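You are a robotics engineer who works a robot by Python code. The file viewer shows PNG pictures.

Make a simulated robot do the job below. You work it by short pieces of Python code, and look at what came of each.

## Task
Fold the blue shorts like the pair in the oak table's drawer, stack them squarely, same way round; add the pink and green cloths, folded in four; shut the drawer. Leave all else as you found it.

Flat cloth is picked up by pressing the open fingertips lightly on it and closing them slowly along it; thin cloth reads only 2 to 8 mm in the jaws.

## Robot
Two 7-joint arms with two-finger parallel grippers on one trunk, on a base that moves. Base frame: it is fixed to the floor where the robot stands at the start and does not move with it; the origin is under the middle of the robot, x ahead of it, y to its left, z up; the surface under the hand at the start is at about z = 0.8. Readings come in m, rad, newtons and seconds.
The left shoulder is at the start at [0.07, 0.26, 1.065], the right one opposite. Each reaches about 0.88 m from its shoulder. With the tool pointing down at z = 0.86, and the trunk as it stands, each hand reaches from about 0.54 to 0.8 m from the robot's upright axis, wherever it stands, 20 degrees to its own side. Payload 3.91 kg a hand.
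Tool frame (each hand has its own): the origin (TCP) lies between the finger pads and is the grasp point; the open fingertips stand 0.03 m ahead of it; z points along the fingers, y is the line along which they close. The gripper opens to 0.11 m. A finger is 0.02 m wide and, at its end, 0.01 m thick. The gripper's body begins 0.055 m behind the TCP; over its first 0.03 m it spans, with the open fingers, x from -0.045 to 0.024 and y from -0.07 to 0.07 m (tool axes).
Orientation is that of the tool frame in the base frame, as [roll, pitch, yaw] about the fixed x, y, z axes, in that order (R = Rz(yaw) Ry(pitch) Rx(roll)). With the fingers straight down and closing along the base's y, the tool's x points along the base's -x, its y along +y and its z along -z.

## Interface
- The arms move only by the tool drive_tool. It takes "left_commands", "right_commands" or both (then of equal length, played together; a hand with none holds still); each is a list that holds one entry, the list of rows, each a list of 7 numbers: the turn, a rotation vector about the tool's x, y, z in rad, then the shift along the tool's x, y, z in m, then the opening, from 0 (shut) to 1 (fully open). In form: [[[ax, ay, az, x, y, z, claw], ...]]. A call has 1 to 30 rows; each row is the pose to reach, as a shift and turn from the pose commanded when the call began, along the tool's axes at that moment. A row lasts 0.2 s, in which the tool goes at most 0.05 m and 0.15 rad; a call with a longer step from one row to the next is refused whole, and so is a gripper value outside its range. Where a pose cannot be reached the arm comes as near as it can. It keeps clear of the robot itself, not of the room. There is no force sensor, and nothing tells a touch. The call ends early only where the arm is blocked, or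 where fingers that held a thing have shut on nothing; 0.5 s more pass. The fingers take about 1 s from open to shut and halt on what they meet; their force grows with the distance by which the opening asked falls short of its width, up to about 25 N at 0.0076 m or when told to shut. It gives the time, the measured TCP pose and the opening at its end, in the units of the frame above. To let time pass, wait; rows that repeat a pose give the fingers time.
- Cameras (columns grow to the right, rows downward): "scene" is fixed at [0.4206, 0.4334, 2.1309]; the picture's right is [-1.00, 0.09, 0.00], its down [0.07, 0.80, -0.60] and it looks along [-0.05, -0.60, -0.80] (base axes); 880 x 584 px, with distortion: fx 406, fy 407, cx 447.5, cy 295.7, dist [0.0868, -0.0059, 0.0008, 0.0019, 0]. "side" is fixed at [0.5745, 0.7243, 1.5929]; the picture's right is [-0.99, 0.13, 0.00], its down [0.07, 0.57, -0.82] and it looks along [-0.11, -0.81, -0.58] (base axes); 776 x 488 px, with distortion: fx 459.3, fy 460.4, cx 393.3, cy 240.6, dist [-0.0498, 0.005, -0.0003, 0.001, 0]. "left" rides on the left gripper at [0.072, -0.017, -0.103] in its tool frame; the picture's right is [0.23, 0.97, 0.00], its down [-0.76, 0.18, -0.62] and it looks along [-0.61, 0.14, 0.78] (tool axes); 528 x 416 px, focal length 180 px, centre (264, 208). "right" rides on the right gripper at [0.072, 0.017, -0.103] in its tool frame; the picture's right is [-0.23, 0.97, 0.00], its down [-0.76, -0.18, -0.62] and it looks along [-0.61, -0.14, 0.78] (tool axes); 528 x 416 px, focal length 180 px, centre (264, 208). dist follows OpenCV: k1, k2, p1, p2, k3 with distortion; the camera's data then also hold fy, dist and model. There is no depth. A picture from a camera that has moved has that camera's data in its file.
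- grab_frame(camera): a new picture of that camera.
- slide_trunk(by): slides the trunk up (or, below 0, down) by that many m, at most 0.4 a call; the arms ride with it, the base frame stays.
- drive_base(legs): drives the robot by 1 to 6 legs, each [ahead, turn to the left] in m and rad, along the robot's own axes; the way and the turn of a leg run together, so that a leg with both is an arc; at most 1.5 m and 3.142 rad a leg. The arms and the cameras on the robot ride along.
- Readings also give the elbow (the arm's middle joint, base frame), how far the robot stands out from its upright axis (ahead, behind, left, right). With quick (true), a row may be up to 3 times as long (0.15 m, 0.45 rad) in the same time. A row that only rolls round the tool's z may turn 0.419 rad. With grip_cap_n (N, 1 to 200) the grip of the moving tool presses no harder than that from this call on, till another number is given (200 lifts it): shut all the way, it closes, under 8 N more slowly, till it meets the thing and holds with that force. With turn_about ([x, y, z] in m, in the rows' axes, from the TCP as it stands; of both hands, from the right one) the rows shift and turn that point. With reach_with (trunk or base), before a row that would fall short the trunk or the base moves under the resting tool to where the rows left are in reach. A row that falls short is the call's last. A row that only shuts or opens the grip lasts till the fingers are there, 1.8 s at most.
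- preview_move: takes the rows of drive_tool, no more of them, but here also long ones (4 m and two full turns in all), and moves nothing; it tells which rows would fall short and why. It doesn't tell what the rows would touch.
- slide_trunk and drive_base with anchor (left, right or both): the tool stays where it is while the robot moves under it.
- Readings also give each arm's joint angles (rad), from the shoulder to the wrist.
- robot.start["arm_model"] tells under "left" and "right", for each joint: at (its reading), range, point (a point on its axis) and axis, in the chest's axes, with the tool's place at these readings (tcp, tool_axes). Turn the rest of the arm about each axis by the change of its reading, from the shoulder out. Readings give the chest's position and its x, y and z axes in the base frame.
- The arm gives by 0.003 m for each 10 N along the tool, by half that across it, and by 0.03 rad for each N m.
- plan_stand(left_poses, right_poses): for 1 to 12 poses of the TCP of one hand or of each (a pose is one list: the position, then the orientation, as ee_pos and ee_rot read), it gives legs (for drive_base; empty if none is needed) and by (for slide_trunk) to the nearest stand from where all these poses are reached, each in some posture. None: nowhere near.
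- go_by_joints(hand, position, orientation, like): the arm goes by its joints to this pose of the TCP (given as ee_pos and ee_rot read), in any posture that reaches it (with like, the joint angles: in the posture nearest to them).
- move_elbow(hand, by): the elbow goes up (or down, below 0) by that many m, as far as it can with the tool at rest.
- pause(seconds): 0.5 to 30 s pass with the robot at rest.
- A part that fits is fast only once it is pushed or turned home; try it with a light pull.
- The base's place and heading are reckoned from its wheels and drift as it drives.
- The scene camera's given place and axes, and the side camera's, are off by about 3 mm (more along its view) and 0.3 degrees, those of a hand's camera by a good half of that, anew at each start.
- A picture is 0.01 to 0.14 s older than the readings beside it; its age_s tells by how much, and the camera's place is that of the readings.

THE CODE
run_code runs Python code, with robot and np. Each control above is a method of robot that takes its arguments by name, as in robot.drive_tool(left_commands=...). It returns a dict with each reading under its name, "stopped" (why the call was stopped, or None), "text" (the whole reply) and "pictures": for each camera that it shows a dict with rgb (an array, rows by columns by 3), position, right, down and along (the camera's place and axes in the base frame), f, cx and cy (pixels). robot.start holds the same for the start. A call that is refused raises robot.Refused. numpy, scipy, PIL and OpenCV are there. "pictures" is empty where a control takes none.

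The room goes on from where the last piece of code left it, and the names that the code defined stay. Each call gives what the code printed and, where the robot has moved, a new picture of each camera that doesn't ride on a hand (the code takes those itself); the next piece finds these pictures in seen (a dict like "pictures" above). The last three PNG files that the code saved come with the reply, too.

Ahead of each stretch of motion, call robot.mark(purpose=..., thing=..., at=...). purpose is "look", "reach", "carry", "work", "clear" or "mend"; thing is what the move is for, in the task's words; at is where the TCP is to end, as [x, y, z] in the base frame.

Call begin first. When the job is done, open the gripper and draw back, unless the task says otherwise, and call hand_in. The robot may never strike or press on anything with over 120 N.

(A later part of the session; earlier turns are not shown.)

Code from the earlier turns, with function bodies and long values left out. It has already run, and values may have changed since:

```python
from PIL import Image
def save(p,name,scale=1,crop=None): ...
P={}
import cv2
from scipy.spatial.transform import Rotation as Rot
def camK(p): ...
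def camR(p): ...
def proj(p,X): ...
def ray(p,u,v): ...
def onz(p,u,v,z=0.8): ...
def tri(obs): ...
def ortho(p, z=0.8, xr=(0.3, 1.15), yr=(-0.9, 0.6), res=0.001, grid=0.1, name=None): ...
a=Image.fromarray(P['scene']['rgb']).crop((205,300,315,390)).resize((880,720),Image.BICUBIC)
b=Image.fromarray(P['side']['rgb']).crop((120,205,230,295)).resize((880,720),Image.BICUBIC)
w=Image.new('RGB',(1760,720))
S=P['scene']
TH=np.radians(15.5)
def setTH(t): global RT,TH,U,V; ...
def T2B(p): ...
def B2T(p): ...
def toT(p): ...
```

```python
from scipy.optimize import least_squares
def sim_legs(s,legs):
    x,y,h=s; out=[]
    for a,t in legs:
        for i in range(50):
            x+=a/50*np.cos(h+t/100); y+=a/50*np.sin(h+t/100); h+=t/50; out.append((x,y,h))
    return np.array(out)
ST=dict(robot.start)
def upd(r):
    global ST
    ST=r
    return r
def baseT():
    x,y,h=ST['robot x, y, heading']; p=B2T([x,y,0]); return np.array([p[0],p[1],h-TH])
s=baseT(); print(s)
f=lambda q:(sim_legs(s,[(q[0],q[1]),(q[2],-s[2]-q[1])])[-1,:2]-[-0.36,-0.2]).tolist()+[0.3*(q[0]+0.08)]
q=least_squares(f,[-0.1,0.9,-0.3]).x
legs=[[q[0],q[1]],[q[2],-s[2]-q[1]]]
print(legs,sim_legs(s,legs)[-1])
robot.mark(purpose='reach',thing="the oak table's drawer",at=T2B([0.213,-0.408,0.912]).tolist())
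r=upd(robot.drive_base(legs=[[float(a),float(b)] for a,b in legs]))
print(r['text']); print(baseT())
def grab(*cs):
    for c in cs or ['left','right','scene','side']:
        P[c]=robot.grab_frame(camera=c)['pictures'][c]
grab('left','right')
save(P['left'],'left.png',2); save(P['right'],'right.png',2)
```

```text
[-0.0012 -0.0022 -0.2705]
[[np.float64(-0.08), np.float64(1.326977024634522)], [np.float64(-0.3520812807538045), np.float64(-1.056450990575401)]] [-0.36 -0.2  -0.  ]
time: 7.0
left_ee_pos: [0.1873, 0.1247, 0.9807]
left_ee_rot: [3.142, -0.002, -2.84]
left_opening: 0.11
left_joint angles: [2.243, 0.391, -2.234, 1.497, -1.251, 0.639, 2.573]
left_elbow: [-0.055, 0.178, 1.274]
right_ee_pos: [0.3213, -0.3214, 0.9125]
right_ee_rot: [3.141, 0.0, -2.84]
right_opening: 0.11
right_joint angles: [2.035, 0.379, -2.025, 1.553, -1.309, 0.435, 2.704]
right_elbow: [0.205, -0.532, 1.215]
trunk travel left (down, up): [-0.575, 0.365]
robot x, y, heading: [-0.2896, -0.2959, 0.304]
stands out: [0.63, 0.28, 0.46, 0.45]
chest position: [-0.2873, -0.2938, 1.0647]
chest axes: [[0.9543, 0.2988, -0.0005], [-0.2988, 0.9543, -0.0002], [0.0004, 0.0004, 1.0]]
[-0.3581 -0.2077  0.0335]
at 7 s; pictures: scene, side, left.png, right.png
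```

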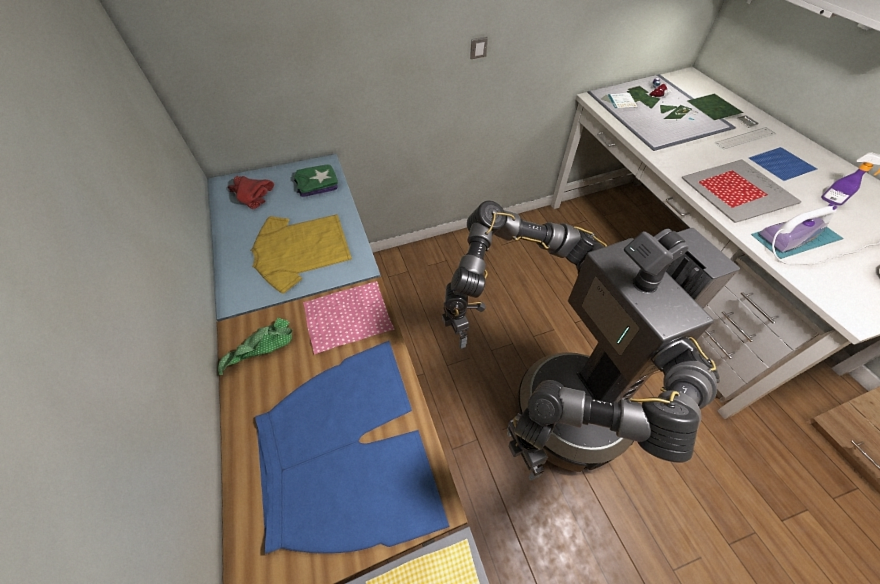

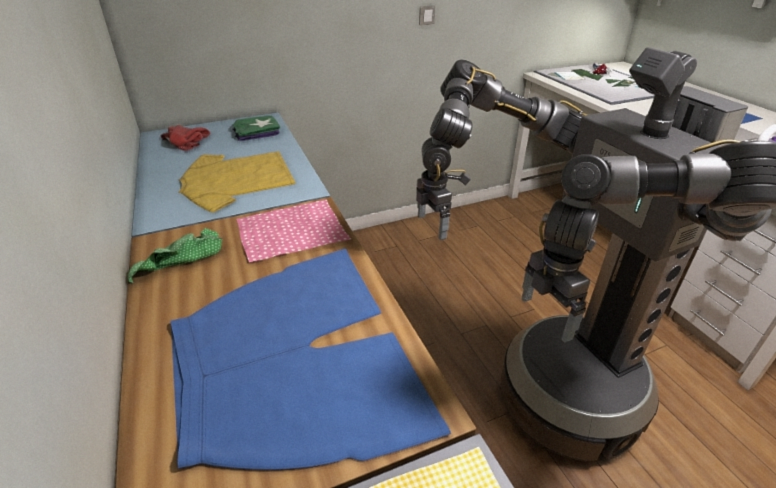

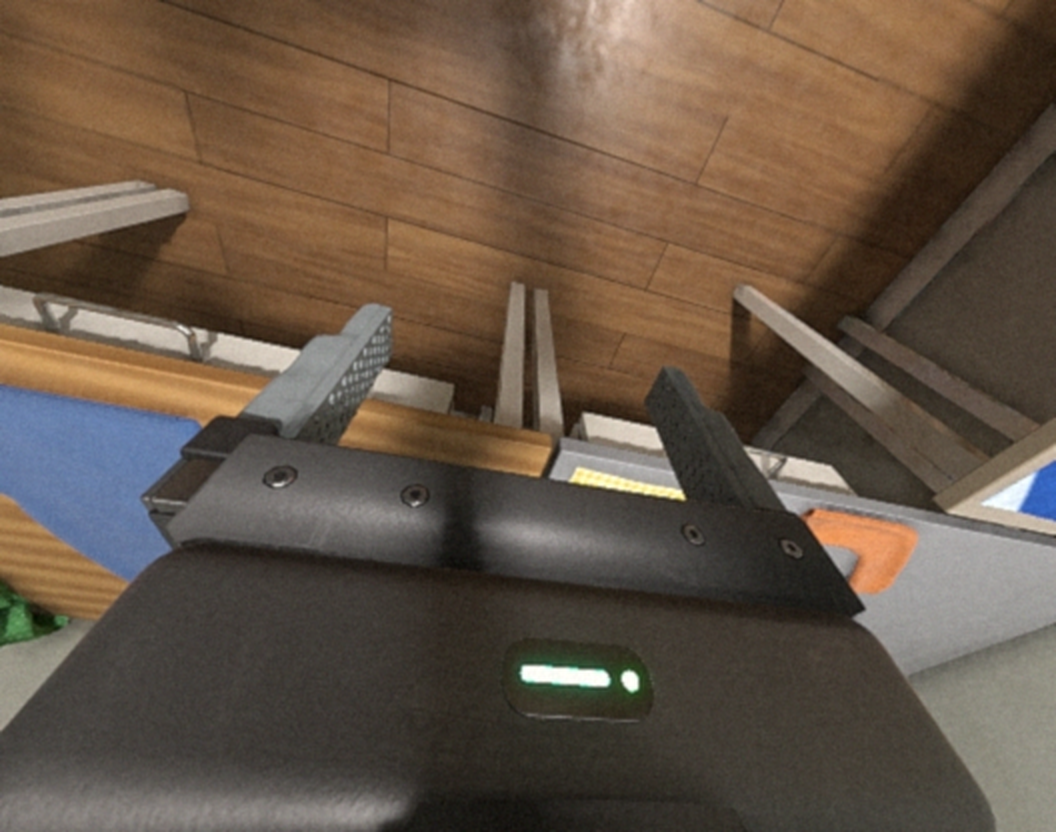

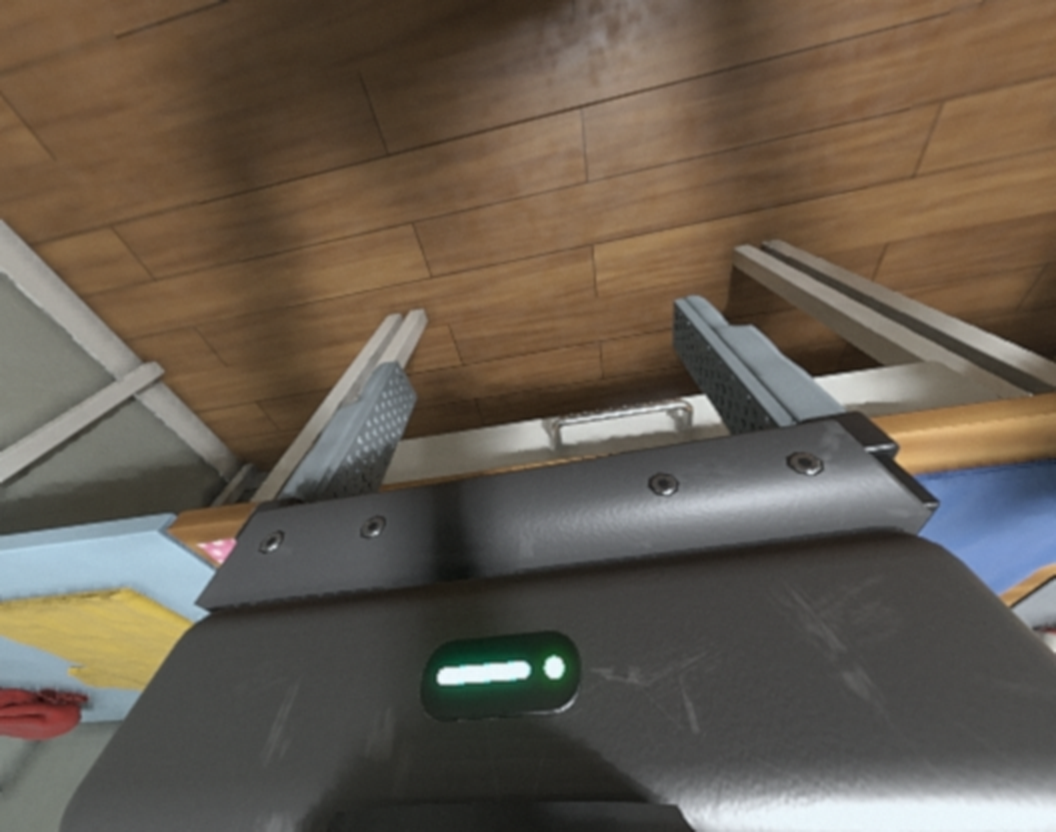

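```python
def zoom(p,box,scale,name=None,step=10):
    im=Image.fromarray(p['rgb']).crop(box); im=im.resize((im.width*scale,im.height*scale),Image.BICUBIC)
    a=np.array(im)
    for x in range((box[0]//step+1)*step,box[2],step):
        X=int((x-box[0]+0.5)*scale); cv2.line(a,(X,0),(X,8),(255,255,0),1); cv2.putText(a,str(x),(X-12,20),0,0.38,(255,255,0),1)
    for y in range((box[1]//step+1)*step,box[3],step):
        Y=int((y-box[1]+0.5)*scale); cv2.line(a,(0,Y),(8,Y),(255,255,0),1); cv2.putText(a,str(y),(10,Y+4),0,0.38,(255,255,0),1)
    if name: Image.fromarray(a).save(name)
    return a
P0={k:v for k,v in P.items()}
zoom(P['left'],(0,125,140,200),10,'a.png'); zoom(P['right'],(240,175,380,250),10,'b.png')
ortho(toT(seen['scene']),xr=(0.3,1.15),yr=(-0.95,0.3),name='o1.png')
FLAT={'scene':seen['scene'],'side':seen['side']}
```

```text
at 7 s; pictures: a.png, b.png, o1.png
```

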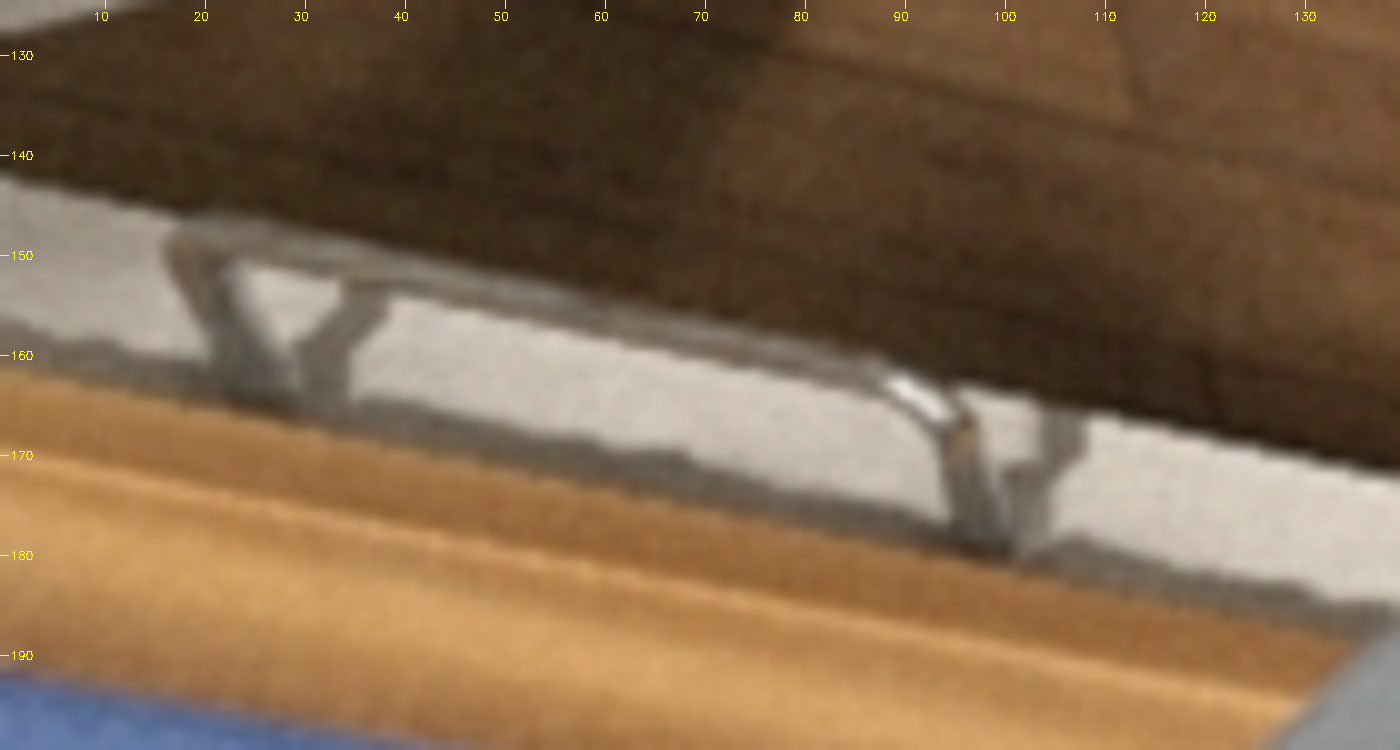

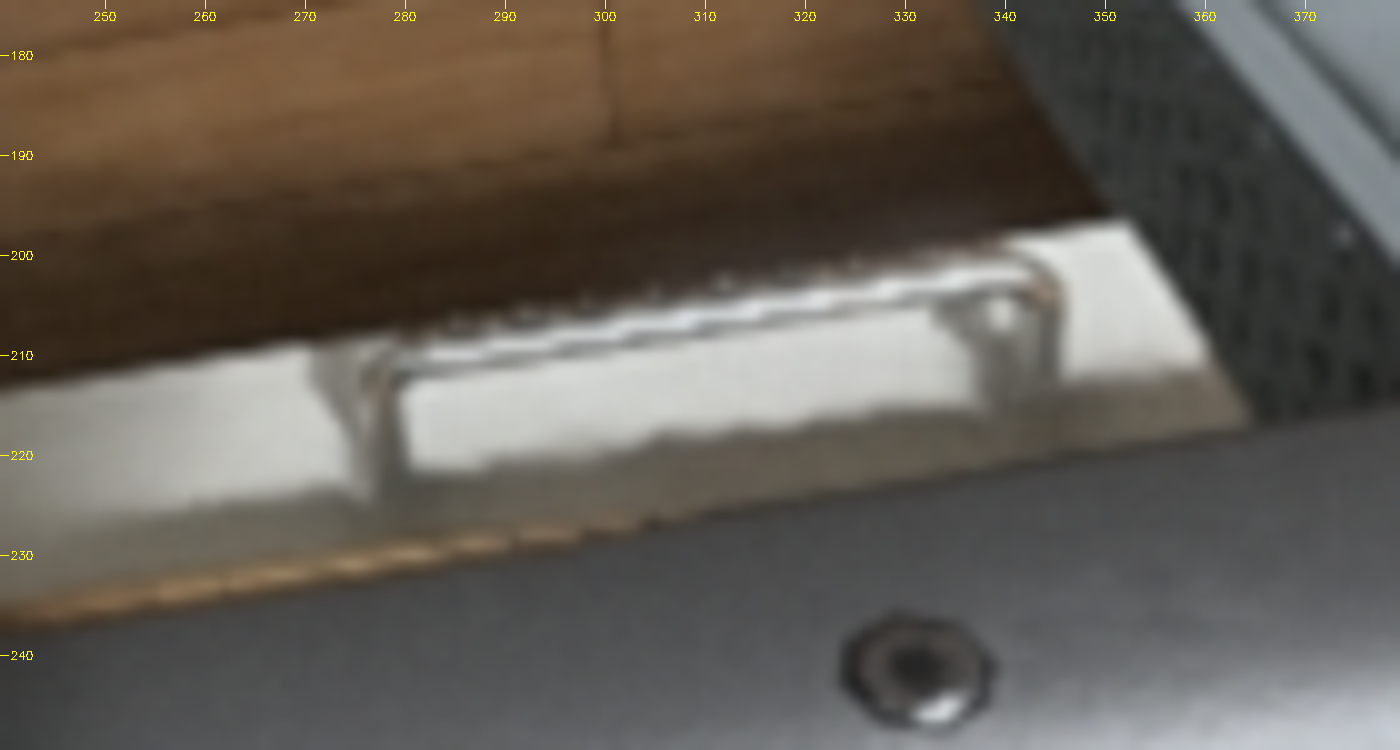

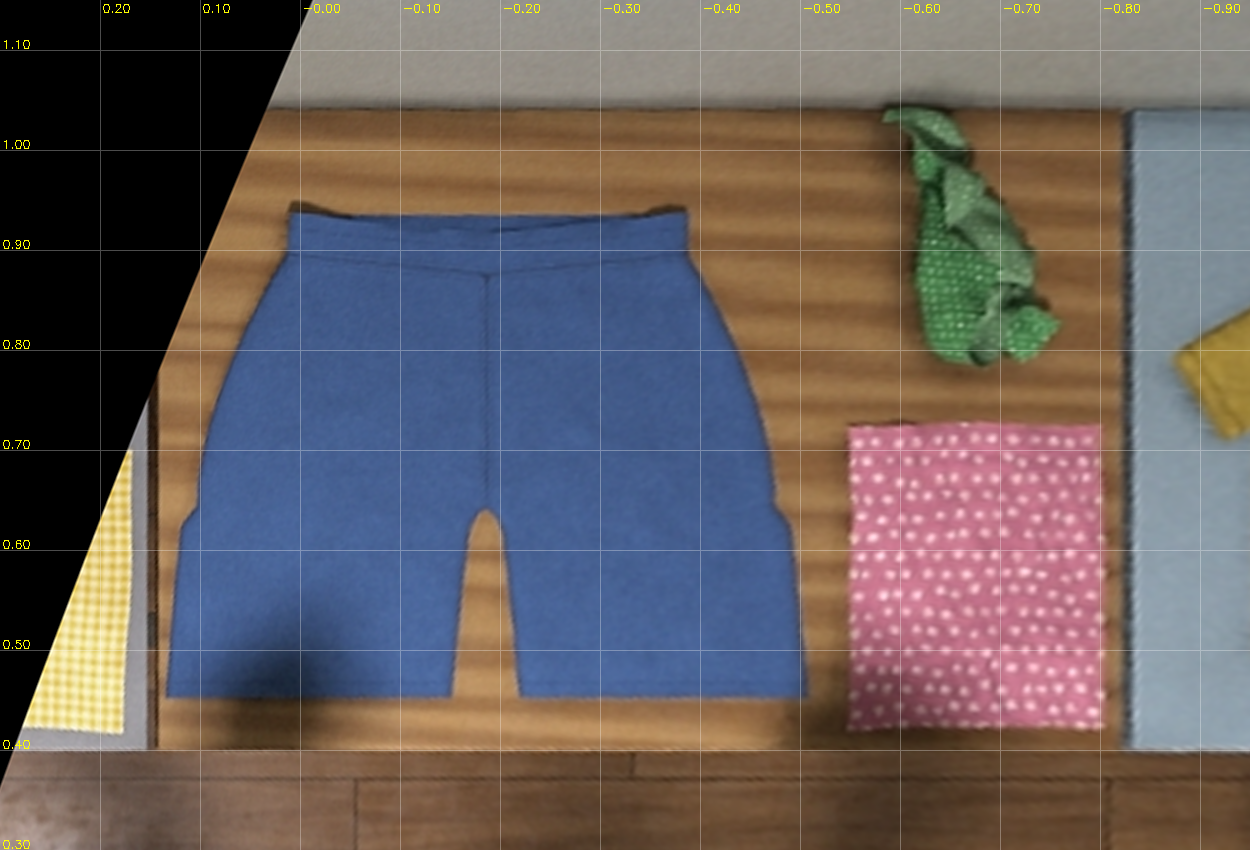

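```python
L=toT(P['left']);R=toT(P['right'])
print('handle R end',tri([(L,18,147),(R,277.5,210.3)]))
print('handle L end',tri([(L,95,163.5),(R,343.5,201)]))
print('post R foot',tri([(L,25,163),(R,278,224)]))
print('post L foot',tri([(L,97.5,178),(R,343,215)]))
print('drawer lower L corner',tri([(L,227,191.5),(R,467,180.5)]))
print('leg L foot',tri([(L,258,141.5),(R,370,124)]))
print('leg R foot',tri([(L,93,98),(R,211,156)]))
a=ortho(L,xr=(0.2,0.7),yr=(-0.95,0.3)); b=ortho(R,xr=(0.2,0.7),yr=(-0.95,0.3))
Image.fromarray(np.vstack([a,b])).save('o1.png')
```

```text
handle R end (array([ 0.3982, -0.4005,  0.7184]), [array([ 0.4, -0.9]), array([0.1, 0.9])])
handle L end (array([ 0.4016, -0.263 ,  0.715 ]), [array([ 0.1, -0.4]), array([0. , 0.4])])
post R foot (array([ 0.4363, -0.4053,  0.7193]), [array([ 0.2, -0.4]), array([0. , 0.5])])
post L foot (array([ 0.4356, -0.2634,  0.7207]), [array([ 0.1, -0.4]), array([0. , 0.4])])
drawer lower L corner (array([0.4385, 0.0228, 0.6622]), [array([-0.1,  0.2]), array([-0.1, -0.3])])
leg L foot (array([0.4944, 0.1073, 0.0168]), [array([-0.1,  0.3]), array([-0. , -0.3])])
leg R foot (array([ 0.501 , -0.7667,  0.0064]), [array([0., 0.]), array([ 0., -0.])])
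at 7 s; pictures: o1.png
```

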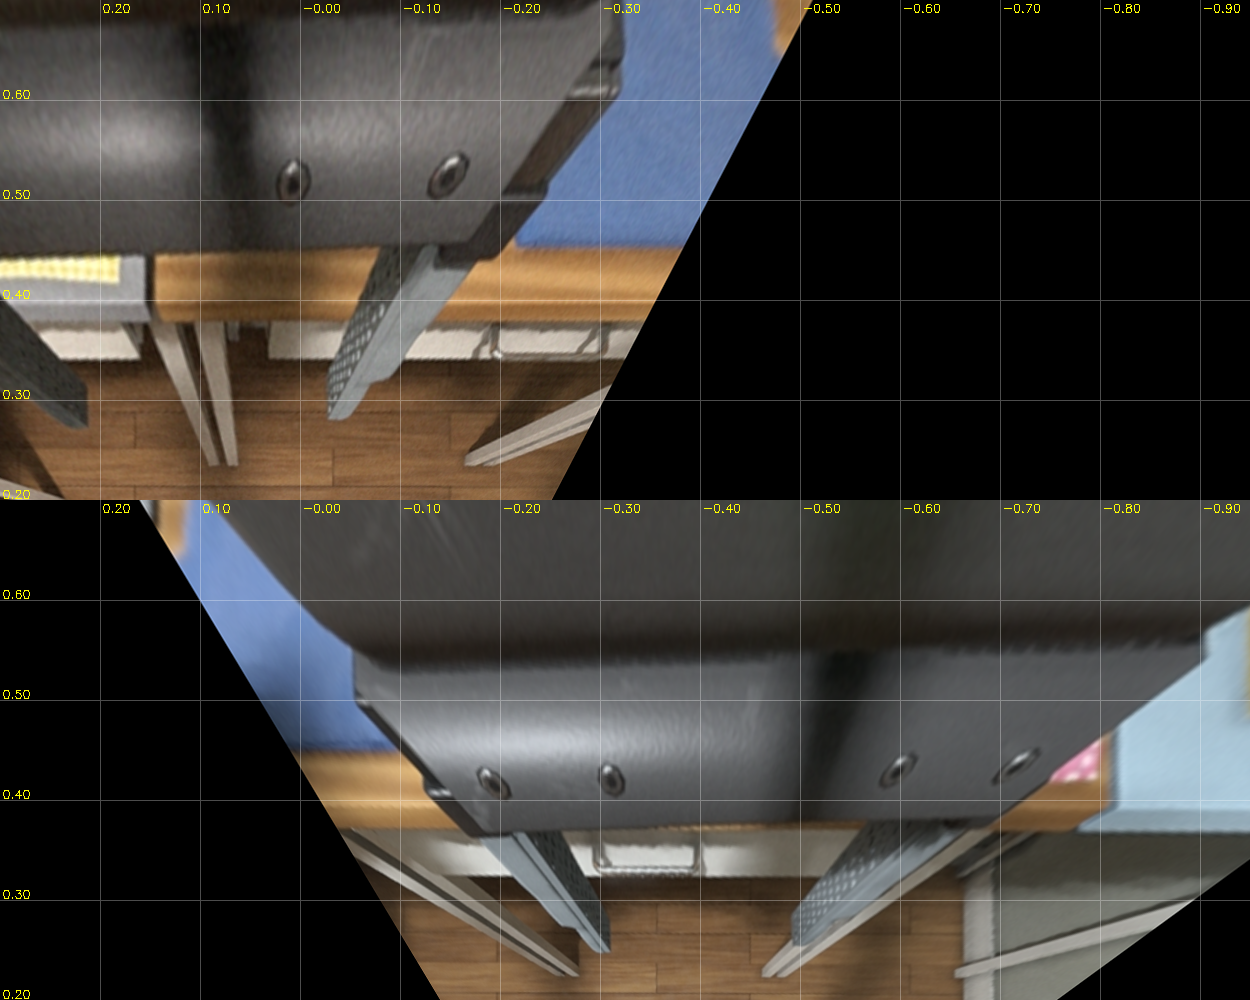

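```python
from scipy.spatial.transform import Slerp
AM=robot.start['arm_model']
def fk(hand,q):
    m=AM[hand]; Rm=np.eye(3); t=np.zeros(3); pts=[];axs=[]
    for i in range(7):
        ax=Rm@np.array(m['axis'][i]); ax/=np.linalg.norm(ax); pt=Rm@np.array(m['point'][i])+t
        pts.append(pt);axs.append(ax)
        dR=Rot.from_rotvec(ax*(q[i]-m['at'][i])).as_matrix()
        Rm=dR@Rm; t=dR@(t-pt)+pt
    return Rm@np.array(m['tcp'])+t, Rm@np.array(m['tool_axes']).T, np.array(pts), np.array(axs)
def chestT():
    return B2T(ST['chest position']), RT.T@np.array(ST['chest axes']).T
def meas(hand):
    return B2T(ST[hand+'_ee_pos']), RT.T@Rot.from_euler('xyz',ST[hand+'_ee_rot']).as_matrix()
def ik(hand,p,Rm,q0,ch=None,w=0.02):
    cp,cR=ch or chestT()
    pc=cR.T@(np.array(p)-cp); Rc=cR.T@Rm
    rng=np.array(AM[hand]['range']); q=np.array(q0,float)
    for it in range(60):
        a,B,pts,axs=fk(hand,q)
        e=np.r_[pc-a,0.3*Rot.from_matrix(Rc@B.T).as_rotvec()]
        if np.linalg.norm(e)<2e-4: break
        J=np.vstack([np.cross(axs,a-pts).T,0.3*axs.T])
        free=np.ones(7,bool)
        for k in range(3):
            Jf=J*free
            dq=Jf.T@np.linalg.solve(Jf@Jf.T+1e-4*np.eye(6),e)
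            hit=((q<=rng[:,0]+0.031)&(dq<0))|((q>=rng[:,1]-0.031)&(dq>0))
            if not hit.any(): break
            free&=~hit
        dq*=min(1,0.3/max(1e-9,np.abs(dq).max()))
        q=np.clip(q+dq,rng[:,0]+0.03,rng[:,1]-0.03)
    return q,np.linalg.norm(e),cp+cR@pts[3]
def Rzy(z,y):
    z=np.array(z,float);z/=np.linalg.norm(z);y=np.array(y,float);y=y-z*(y@z);y/=np.linalg.norm(y)
    return np.stack([np.cross(y,z),y,z],1)
def Rdown(yaw=0,fwd=0,side=0):
    # fingers down; yaw (deg) about vertical; fwd: fingertips lean along the yawed forward direction; side: lean to yawed left
    return Rot.from_euler('z',yaw,degrees=True).as_matrix()@Rot.from_euler('y',-fwd,degrees=True).as_matrix()@Rot.from_euler('x',side,degrees=True).as_matrix()@np.diag([-1.,1,-1])
CMD={}
def sync(*hands):
    for h in hands or ['left','right']:
        p,Rm=meas(h); CMD[h]=[p,Rm,CMD[h][2] if h in CMD else 1.0]
sync()
def rows_of(hand,poses):
    p0,R0,_=CMD[hand]
    return [[*map(float,Rot.from_matrix(R0.T@Rm).as_rotvec()),*map(float,R0.T@(np.array(p)-p0)),float(np.clip(g,0,1))] for p,Rm,g in poses]
def seg(a,b,n=None,vmax=0.04,wmax=0.13):
    ang=np.linalg.norm(Rot.from_matrix(a[1].T@b[1]).as_rotvec()); d=np.linalg.norm(np.array(b[0])-a[0])
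    n=n or max(1,int(np.ceil(max(d/vmax,ang/wmax))))
    sl=Slerp([0,1],Rot.from_matrix([a[1],b[1]]))
    return [[np.array(a[0])+(np.array(b[0])-a[0])*k/n,sl(k/n).as_matrix(),a[2]+(b[2]-a[2])*k/n] for k in range(1,n+1)]
def chain(start,wps,**kw):
    out=[];a=start
    for b in wps:
        out+=seg(a,b,n=b[3] if len(b)>3 else None,**kw); a=b
    return out
def preview(left=None,right=None):
    kw={}
    for h,ps in (('left',left),('right',right)):
        if ps:
            if len(ps)>30: ps=[ps[int(round(i))] for i in np.linspace(len(ps)/30-1,len(ps)-1,30)]
            kw[h+'_commands']=[rows_of(h,ps)]
    return robot.preview_move(**kw)
def simik(hand,poses,q=None,ch=None,every=1):
    q=np.array(ST[hand+'_joint angles']) if q is None else q
    for i,(p,Rm,g) in enumerate(poses):
        q,e,el=ik(hand,p,Rm,q,ch)
        if i%every==0 or i==len(poses)-1: print(i,np.round(p,3),np.round(q,2),'err %.3f'%e,np.round(el,2))
    return q
for h in ['left','right']:
    a,B,_,_=fk(h,ST[h+'_joint angles']); cp,cR=chestT(); print(cp+cR@a,meas(h)[0])
for sgn in (1,-1):
  for tilt in (0,20):
    t=np.radians(tilt)
    Rh=Rzy([np.cos(t),0,-np.sin(t)],[0,0,sgn])
    ps=chain(CMD['right'],[[np.array([0.30,-0.333,0.717+0.09*np.tan(t)]),Rh,0.45],[np.array([0.39,-0.333,0.717]),Rh,0.45],[np.array([0.05,-0.333,0.717]),Rh,0.45]])
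    print('sgn',sgn,'tilt',tilt,len(ps)); simik('right',ps,every=5)
    print(preview(right=ps)['text'])
```

```text
[0.2139 0.0703 0.9811] [0.2138 0.0701 0.9807]
[ 0.2232 -0.3955  0.9123] [ 0.2237 -0.3956  0.9125]
sgn 1 tilt 0 29
0 [ 0.228 -0.392  0.901] [ 2.    0.45 -1.98  1.63 -1.24  0.33  2.82] err 0.000 [ 0.05 -0.59  1.2 ]
5 [ 0.251 -0.373  0.843] [ 1.22  0.63 -0.99  1.83 -1.44 -0.47  2.97] err 0.007 [ 0.04 -0.66  0.97]
10 [ 0.273 -0.355  0.786] [ 0.62  0.6  -0.76  1.95 -0.44 -0.95  2.38] err 0.000 [-0.06 -0.65  0.81]
15 [ 0.296 -0.337  0.728] [ 0.39  0.29 -0.92  1.61  0.76 -0.46  1.8 ] err 0.000 [-0.12 -0.54  0.73]
20 [ 0.352 -0.333  0.717] [ 0.48  0.16 -0.88  1.29  0.75 -0.28  1.95] err 0.000 [-0.08 -0.5   0.74]
25 [ 0.163 -0.333  0.717] [ 0.12  0.27 -1.03  1.87  1.08 -0.27  1.58] err 0.000 [-0.21 -0.54  0.7 ]
28 [ 0.05  -0.333  0.717] [-0.11  0.3  -1.15  2.08  1.21 -0.09  1.4 ] err 0.000 [-0.3  -0.55  0.7 ]
every row is in reach
sgn 1 tilt 20 27
0 [ 0.229 -0.391  0.902] [ 2.    0.44 -1.98  1.61 -1.25  0.34  2.84] err 0.000 [ 0.05 -0.59  1.2 ]
5 [ 0.254 -0.371  0.847] [ 1.26  0.6  -1.01  1.71 -1.44 -0.43  2.97] err 0.032 [ 0.04 -0.65  0.98]
10 [ 0.28  -0.35   0.793] [ 0.6   0.35 -0.42  1.89 -0.99 -1.19  2.68] err 0.000 [-0.05 -0.57  0.78]
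15 [ 0.33  -0.333  0.739] [ 0.76  0.4  -1.31  1.59  0.7  -1.01  2.29] err 0.000 [-0.02 -0.58  0.81]
20 [ 0.277 -0.333  0.717] [ 0.72  0.42 -1.47  1.7   1.02 -1.03  2.11] err 0.000 [-0.03 -0.58  0.8 ]
25 [ 0.088 -0.333  0.717] [ 0.07  0.23 -1.14  2.21  1.44 -0.62  1.12] err 0.000 [-0.24 -0.52  0.69]
26 [ 0.05  -0.333  0.717] [-0.05  0.22 -1.15  2.29  1.43 -0.52  1.05] err 0.000 [-0.28 -0.52  0.69]
right hand would fall short: row 4, 5, 6, 7, 8, 9, 10, 11, 12, 13, 14, 15, 16, 17 (row 4: joint 5, 7 at its end (1 is at the shoulder); short by 0.006 m and 0.07 rad; another posture of the arm reaches the last pose; with reach_with the robot looks for a place from which the rows are in reach)
sgn -1 tilt 0 28
0 [ 0.228 -0.392  0.9  ] [ 2.03  0.35 -2.05  1.6  -1.29  0.32  2.7 ] err 0.000 [ 0.06 -0.56  1.21]
5 [ 0.252 -0.372  0.839] [ 1.96  0.13 -2.22  1.78 -1.27 -0.26  2.72] err 0.000 [ 0.08 -0.48  1.19]
10 [ 0.276 -0.353  0.778] [ 1.75 -0.15 -2.53  1.72 -1.4  -0.83  2.83] err 0.000 [ 0.09 -0.38  1.1 ]
15 [ 0.3   -0.333  0.717] [ 1.38 -0.04 -2.51  1.39 -1.29 -1.63  2.23] err 0.000 [ 0.09 -0.42  0.97]
20 [ 0.314 -0.333  0.717] [ 1.11  0.22 -2.39  1.28  1.44 -1.13 -0.49] err 0.000 [ 0.05 -0.52  0.88]
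25 [ 0.126 -0.333  0.717] [ 0.25  0.35 -1.39  1.92  1.44 -0.31 -1.58] err 0.000 [-0.18 -0.56  0.71]
27 [ 0.05  -0.333  0.717] [ 0.04  0.35 -1.37  2.07  1.44 -0.13 -1.72] err 0.000 [-0.25 -0.56  0.7 ]
right hand would fall short: row 13, 14, 15, 16, 17, 18, 19, 20, 21, 25, 26, 27, 28 (row 13: joint 3, 5 at its end (1 is at the shoulder); short by 0.013 m and 0.14 rad; another posture of the arm reaches the last pose; with reach_with the robot looks for a place from which the rows are in reach)
sgn -1 tilt 20 27
0 [ 0.229 -0.391  0.902] [ 2.03  0.35 -2.05  1.59 -1.29  0.34  2.67] err 0.000 [ 0.06 -0.56  1.21]
5 [ 0.254 -0.371  0.847] [ 1.98  0.19 -2.19  1.75 -1.22 -0.16  2.54] err 0.000 [ 0.08 -0.5   1.2 ]
10 [ 0.28  -0.35   0.793] [ 1.85  0.02 -2.41  1.79 -1.15 -0.74  2.37] err 0.000 [ 0.09 -0.44  1.15]
15 [ 0.33  -0.333  0.739] [ 1.65  0.1  -2.54  1.61 -0.5  -1.18  1.45] err 0.000 [ 0.1  -0.47  1.07]
20 [ 0.277 -0.333  0.717] [ 1.54  0.22 -2.41  1.76 -0.4  -1.38  1.21] err 0.000 [ 0.1  -0.52  1.03]
25 [ 0.088 -0.333  0.717] [ 1.4   0.18 -2.54  2.23 -0.05 -1.98  1.  ] err 0.007 [ 0.09 -0.5   0.98]
26 [ 0.05  -0.333  0.717] [ 1.39  0.19 -2.54  2.28 -0.08 -1.98  1.03] err 0.032 [ 0.09 -0.51  0.97]
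right hand would fall short: row 27 (row 27: joint 3, 6 at its end (1 is at the shoulder); short by 0.038 m and 0.0 rad; another posture of the arm reaches the last pose; with reach_with the robot looks for a place from which the rows are in reach)
at 7 s; pictures: scene, side
```

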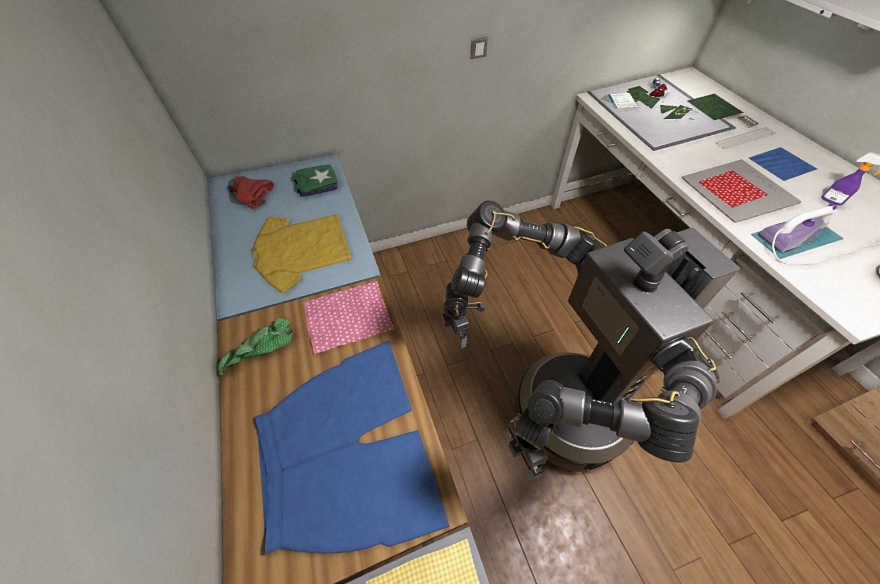

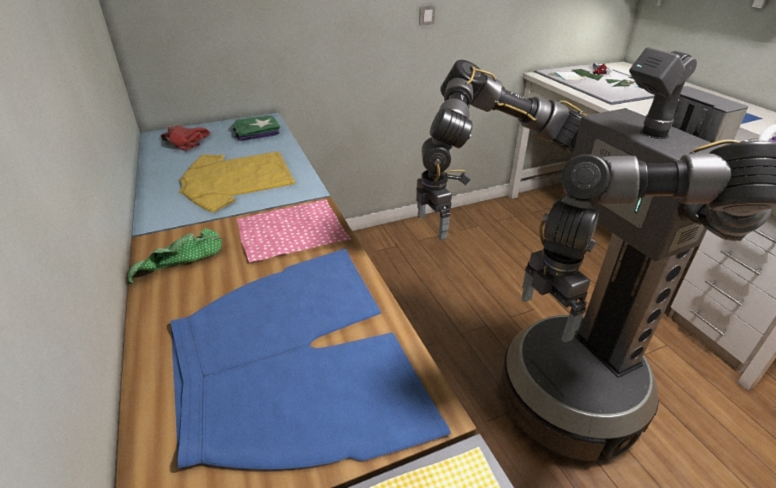

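```python
LOG=[]
def mark(purpose,thing,at): robot.mark(purpose=purpose,thing=thing,at=[float(x) for x in T2B(at)])
def status():
    s=''
    for h in ['left','right']:
        p,Rm=meas(h); e=Rot.from_matrix(Rm@CMD[h][1].T).as_rotvec()
        s+='%s p=%s dp=%s drot=%s open=%.4f q=%s\n'%(h,np.round(p,4),np.round(p-CMD[h][0],4),np.round(e,3),ST[h+'_opening'],np.round(ST[h+'_joint angles'],2))
    print(s+'t=%.1f base=%s chest z=%.3f stopped=%s'%(ST['time'],np.round(baseT(),3),ST['chest position'][2],ST['stopped']))
def run(left=None,right=None,quiet=False,**kw):
    ps={'left':list(left) if left else None,'right':list(right) if right else None}
    n=max(len(v) for v in ps.values() if v)
    for h in ps:
        if ps[h]: ps[h]+= [ps[h][-1]]*(n-len(ps[h]))
    k=int(np.ceil(n/30)); size=int(np.ceil(n/k))
    for i in range(0,n,size):
        args={h+'_commands':[rows_of(h,v[i:i+size])] for h,v in ps.items() if v}
        r=upd(robot.drive_tool(**args,**kw))
        for h,v in ps.items():
            if v: CMD[h]=[np.array(v[i:i+size][-1][0],float),v[i:i+size][-1][1],v[i:i+size][-1][2]]
        if r['stopped']:
            print('STOPPED',r['stopped']); print(r['text'][:600]); status()
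            sync(*[h for h in ps if ps[h]]); return False
    if not quiet: status()
    return True
def smooth(start,wps,vmax=0.045,wmax=0.135,blend=0.04,n=None,ease=True):
    # rounded path through waypoints; one unit of s = one row at full speed
    pts=[start]+list(wps); dense=[start]
    for a,b in zip(pts[:-1],pts[1:]):
        ang=np.linalg.norm(Rot.from_matrix(a[1].T@b[1]).as_rotvec()); d=np.linalg.norm(np.array(b[0])-a[0])
        v=b[3] if len(b)>3 else vmax
        dense+=seg(a,b,n=max(2,int(np.ceil(20*max(d/v,ang/wmax)))))
    X=np.array([np.r_[p,g] for p,_,g in dense]); Q=Rot.from_matrix([d[1] for d in dense]).as_quat()
    for i in range(1,len(Q)):
        if Q[i]@Q[i-1]<0: Q[i]*=-1
    Y=np.c_[X,Q]; w=max(1,int(20*blend/vmax))
    pad=w if ease else 0
    ker=np.hanning(2*w+3)[1:-1]; ker/=ker.sum()
    if ease: Yp=np.vstack([np.repeat(Y[:1],2*w,0),Y,np.repeat(Y[-1:],2*w,0)])
    else: Yp=np.vstack([2*Y[:1]-Y[w:0:-1],Y,2*Y[-1:]-Y[-2:-w-2:-1]])
    Z=np.stack([np.convolve(Yp[:,j],ker,'valid') for j in range(8)],1)
    n=max(n or 0,int(np.ceil((len(Z)-1)/20)))
    s=np.linspace(0,len(Z)-1,n+1)[1:]
    Zi=np.stack([np.interp(s,np.arange(len(Z)),Z[:,j]) for j in range(8)],1)
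    out=[[z[:3],Rot.from_quat(z[4:]).as_matrix(),z[3]] for z in Zi]
    out[-1]=[np.array(wps[-1][0],float),wps[-1][1],wps[-1][2]]
    return out
def W(p,Rm,g,v=None): return [np.array(p,float),Rm,g]+([v] if v else [])
RH=Rzy([1,0,0],[0,0,1])
ps=smooth(CMD['right'],[W([0.29,-0.336,0.722],RH,0.45),W([0.335,-0.333,0.717],RH,0.45)])
print(len(ps),preview(right=ps)['text'])
if 'every row' in preview(right=ps)['text']:
    mark('reach',"the drawer's handle",[0.39,-0.333,0.717])
    run(right=ps); grab('right'); zoom(P['right'],(0,0,528,416),3,'right.png',20)
```

```text
19 right hand would fall short: row 7 (row 7: joint 5, 7 at its end (1 is at the shoulder); short by 0.012 m and 0.14 rad; another posture of the arm reaches the last pose; with reach_with the robot looks for a place from which the rows are in reach)
at 7 s; pictures: scene, side
```

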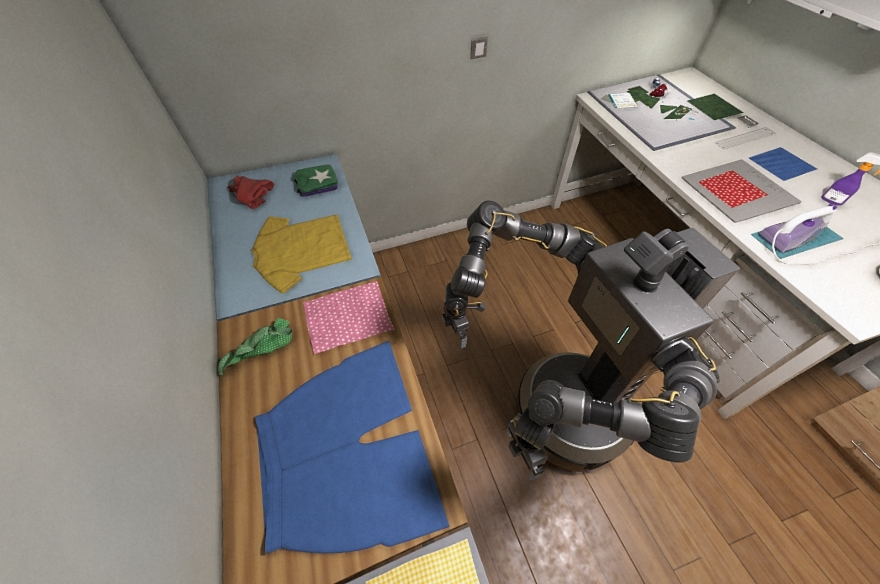

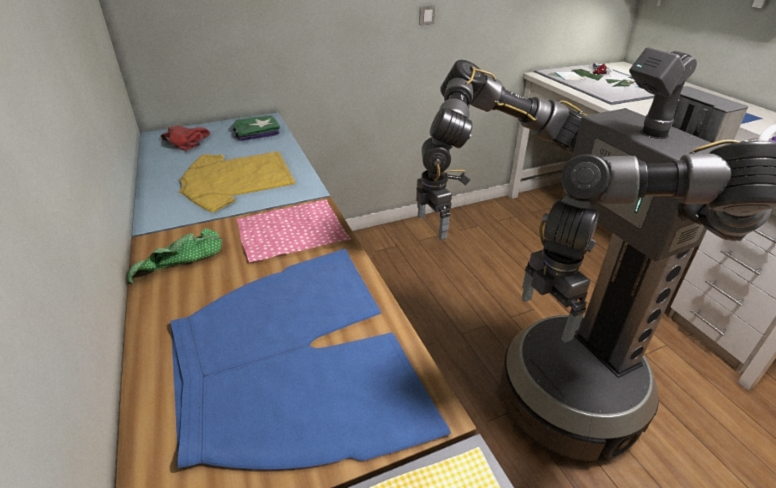

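```python
for mid in [Rdown(0,45), Rdown(0,60), Rdown(0,45)@Rot.from_euler('z',-20,degrees=True).as_matrix(),Rdown(0,45)@Rot.from_euler('z',20,degrees=True).as_matrix()]:
    ps=smooth(CMD['right'],[W([0.26,-0.37,0.82],mid,0.7),W([0.30,-0.336,0.725],RH,0.45),W([0.335,-0.333,0.717],RH,0.45)])
    print(len(ps),preview(right=ps)['text'])
t=np.radians(20);RH2=Rzy([np.cos(t),0,-np.sin(t)],[0,0,-1])
ps=smooth(CMD['right'],[W([0.29,-0.336,0.76],RH2,0.45),W([0.335,-0.333,0.74],RH2,0.45)])
print(len(ps),preview(right=ps)['text'])
zoom(FLAT['side'],(490,40,776,480),3,'a.png',20); zoom(FLAT['scene'],(500,210,760,490),4,'b.png',20)
```

```text
22 every row is in reach
23 every row is in reach
24 every row is in reach
20 right hand would fall short: row 5, 6, 7, 8, 9, 10, 11, 12, 13 (row 5: joint 5, 7 at its end (1 is at the shoulder); short by 0.013 m and 0.122 rad; another posture of the arm reaches the last pose; with reach_with the robot looks for a place from which the rows are in reach)
17 every row is in reach
at 7 s; pictures: scene, side, a.png, b.png
```

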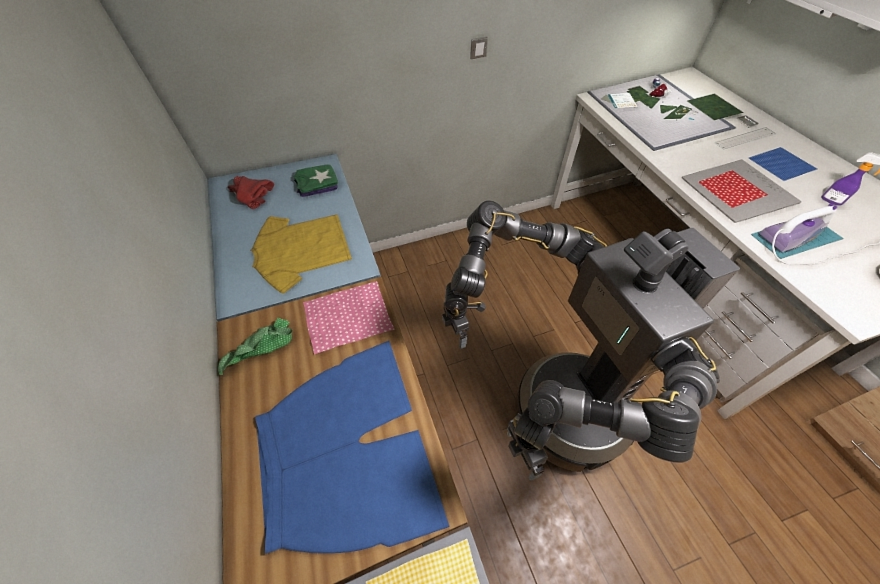

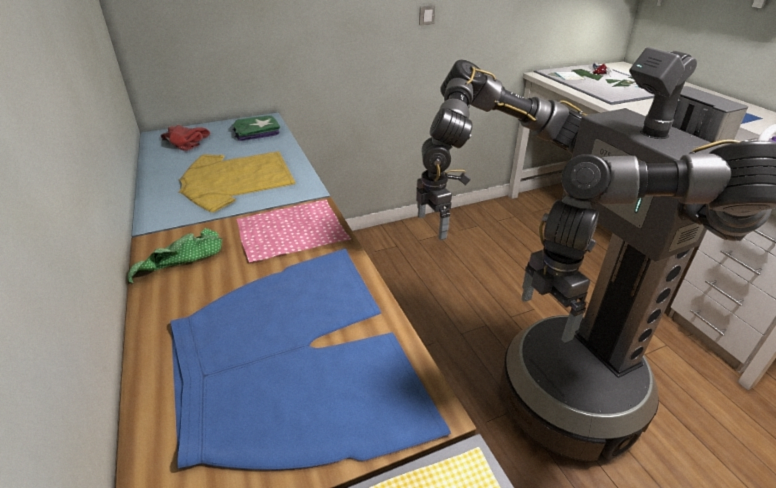

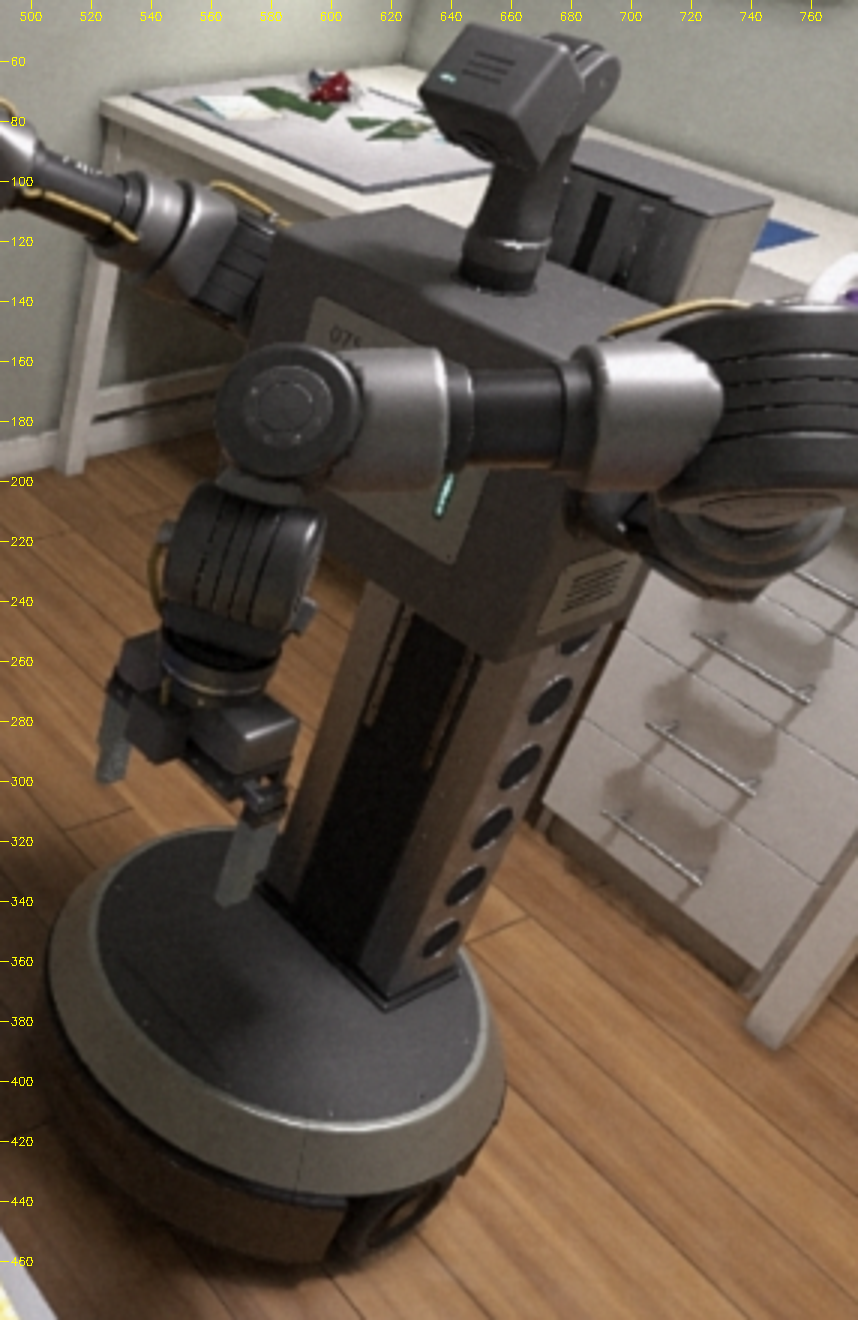

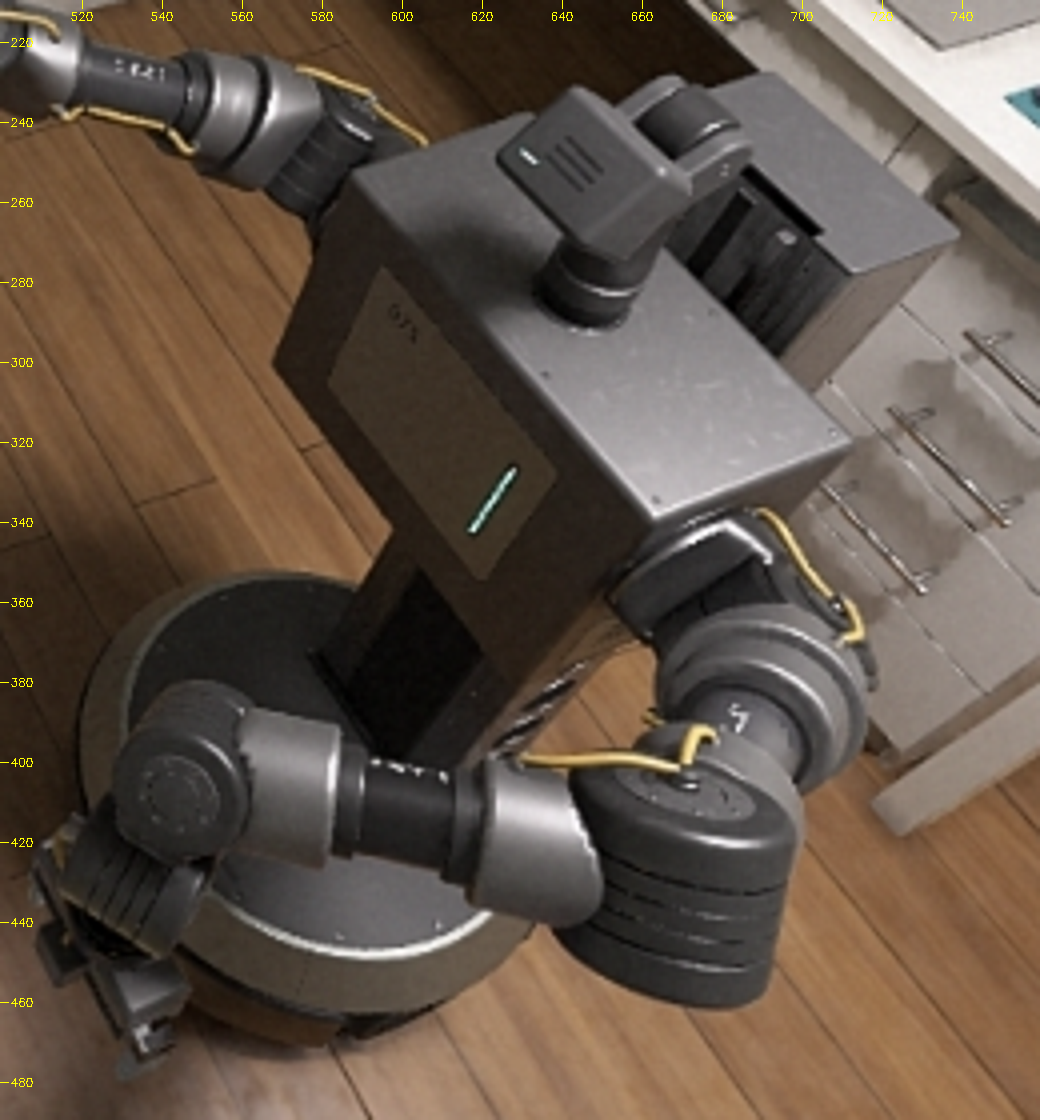

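```python
SC=toT(FLAT['scene']);SD=toT(FLAT['side']); cp,cR=chestT()
for nm,a,b in [('column foot R',(577,373),(576,334)),('chest top R',(588,252),(585,116)),('chest low L',(620,399),(654,260))]:
    X,e=tri([(SC,*a),(SD,*b)]); print(nm,cR.T@(X-cp)+[0,0,cp[2]],e)
print(cR.T@(onz(SD,618,376,0.3)-cp), cR.T@(onz(SD,654,260,0.85)-cp))
ps=smooth(CMD['right'],[W([0.26,-0.37,0.82],Rdown(0,45),0.7),W([0.30,-0.336,0.725],RH,0.45),W([0.335,-0.333,0.717],RH,0.45)])
mark('reach',"the drawer's handle",[0.39,-0.333,0.717])
run(right=ps); grab('right'); zoom(P['right'],(0,0,528,416),3,'right.png',20);
```

```text
column foot R [-0.0569 -0.1213  0.252 ] [array([-0.2, -0.1]), array([0.2, 0.1])]
chest top R [ 0.1175 -0.1878  1.1411] [array([0.4, 0.1]), array([-0.5, -0. ])]
chest low L [0.2294 0.219  0.9522] [array([-1.4, -0.7]), array([1.9, 0.4])]
[-0.0074  0.1236 -0.7647] [ 0.0901  0.1368 -0.2146]
left p=[0.2136 0.07   0.9809] dp=[-0.0002 -0.0001  0.0002] drot=[0. 0. 0.] open=0.1100 q=[ 2.24  0.39 -2.23  1.5  -1.25  0.64  2.57]
right p=[ 0.3346 -0.3331  0.717 ] dp=[-0.0004 -0.0001  0.    ] drot=[-0.002 -0.004  0.002] open=0.0490 q=[ 0.83  0.31 -1.72  1.27  1.16 -0.71  2.39]
t=11.9 base=[-0.358 -0.208  0.033] chest z=1.064 stopped=None
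at 12 s; pictures: scene, side, right.png
```

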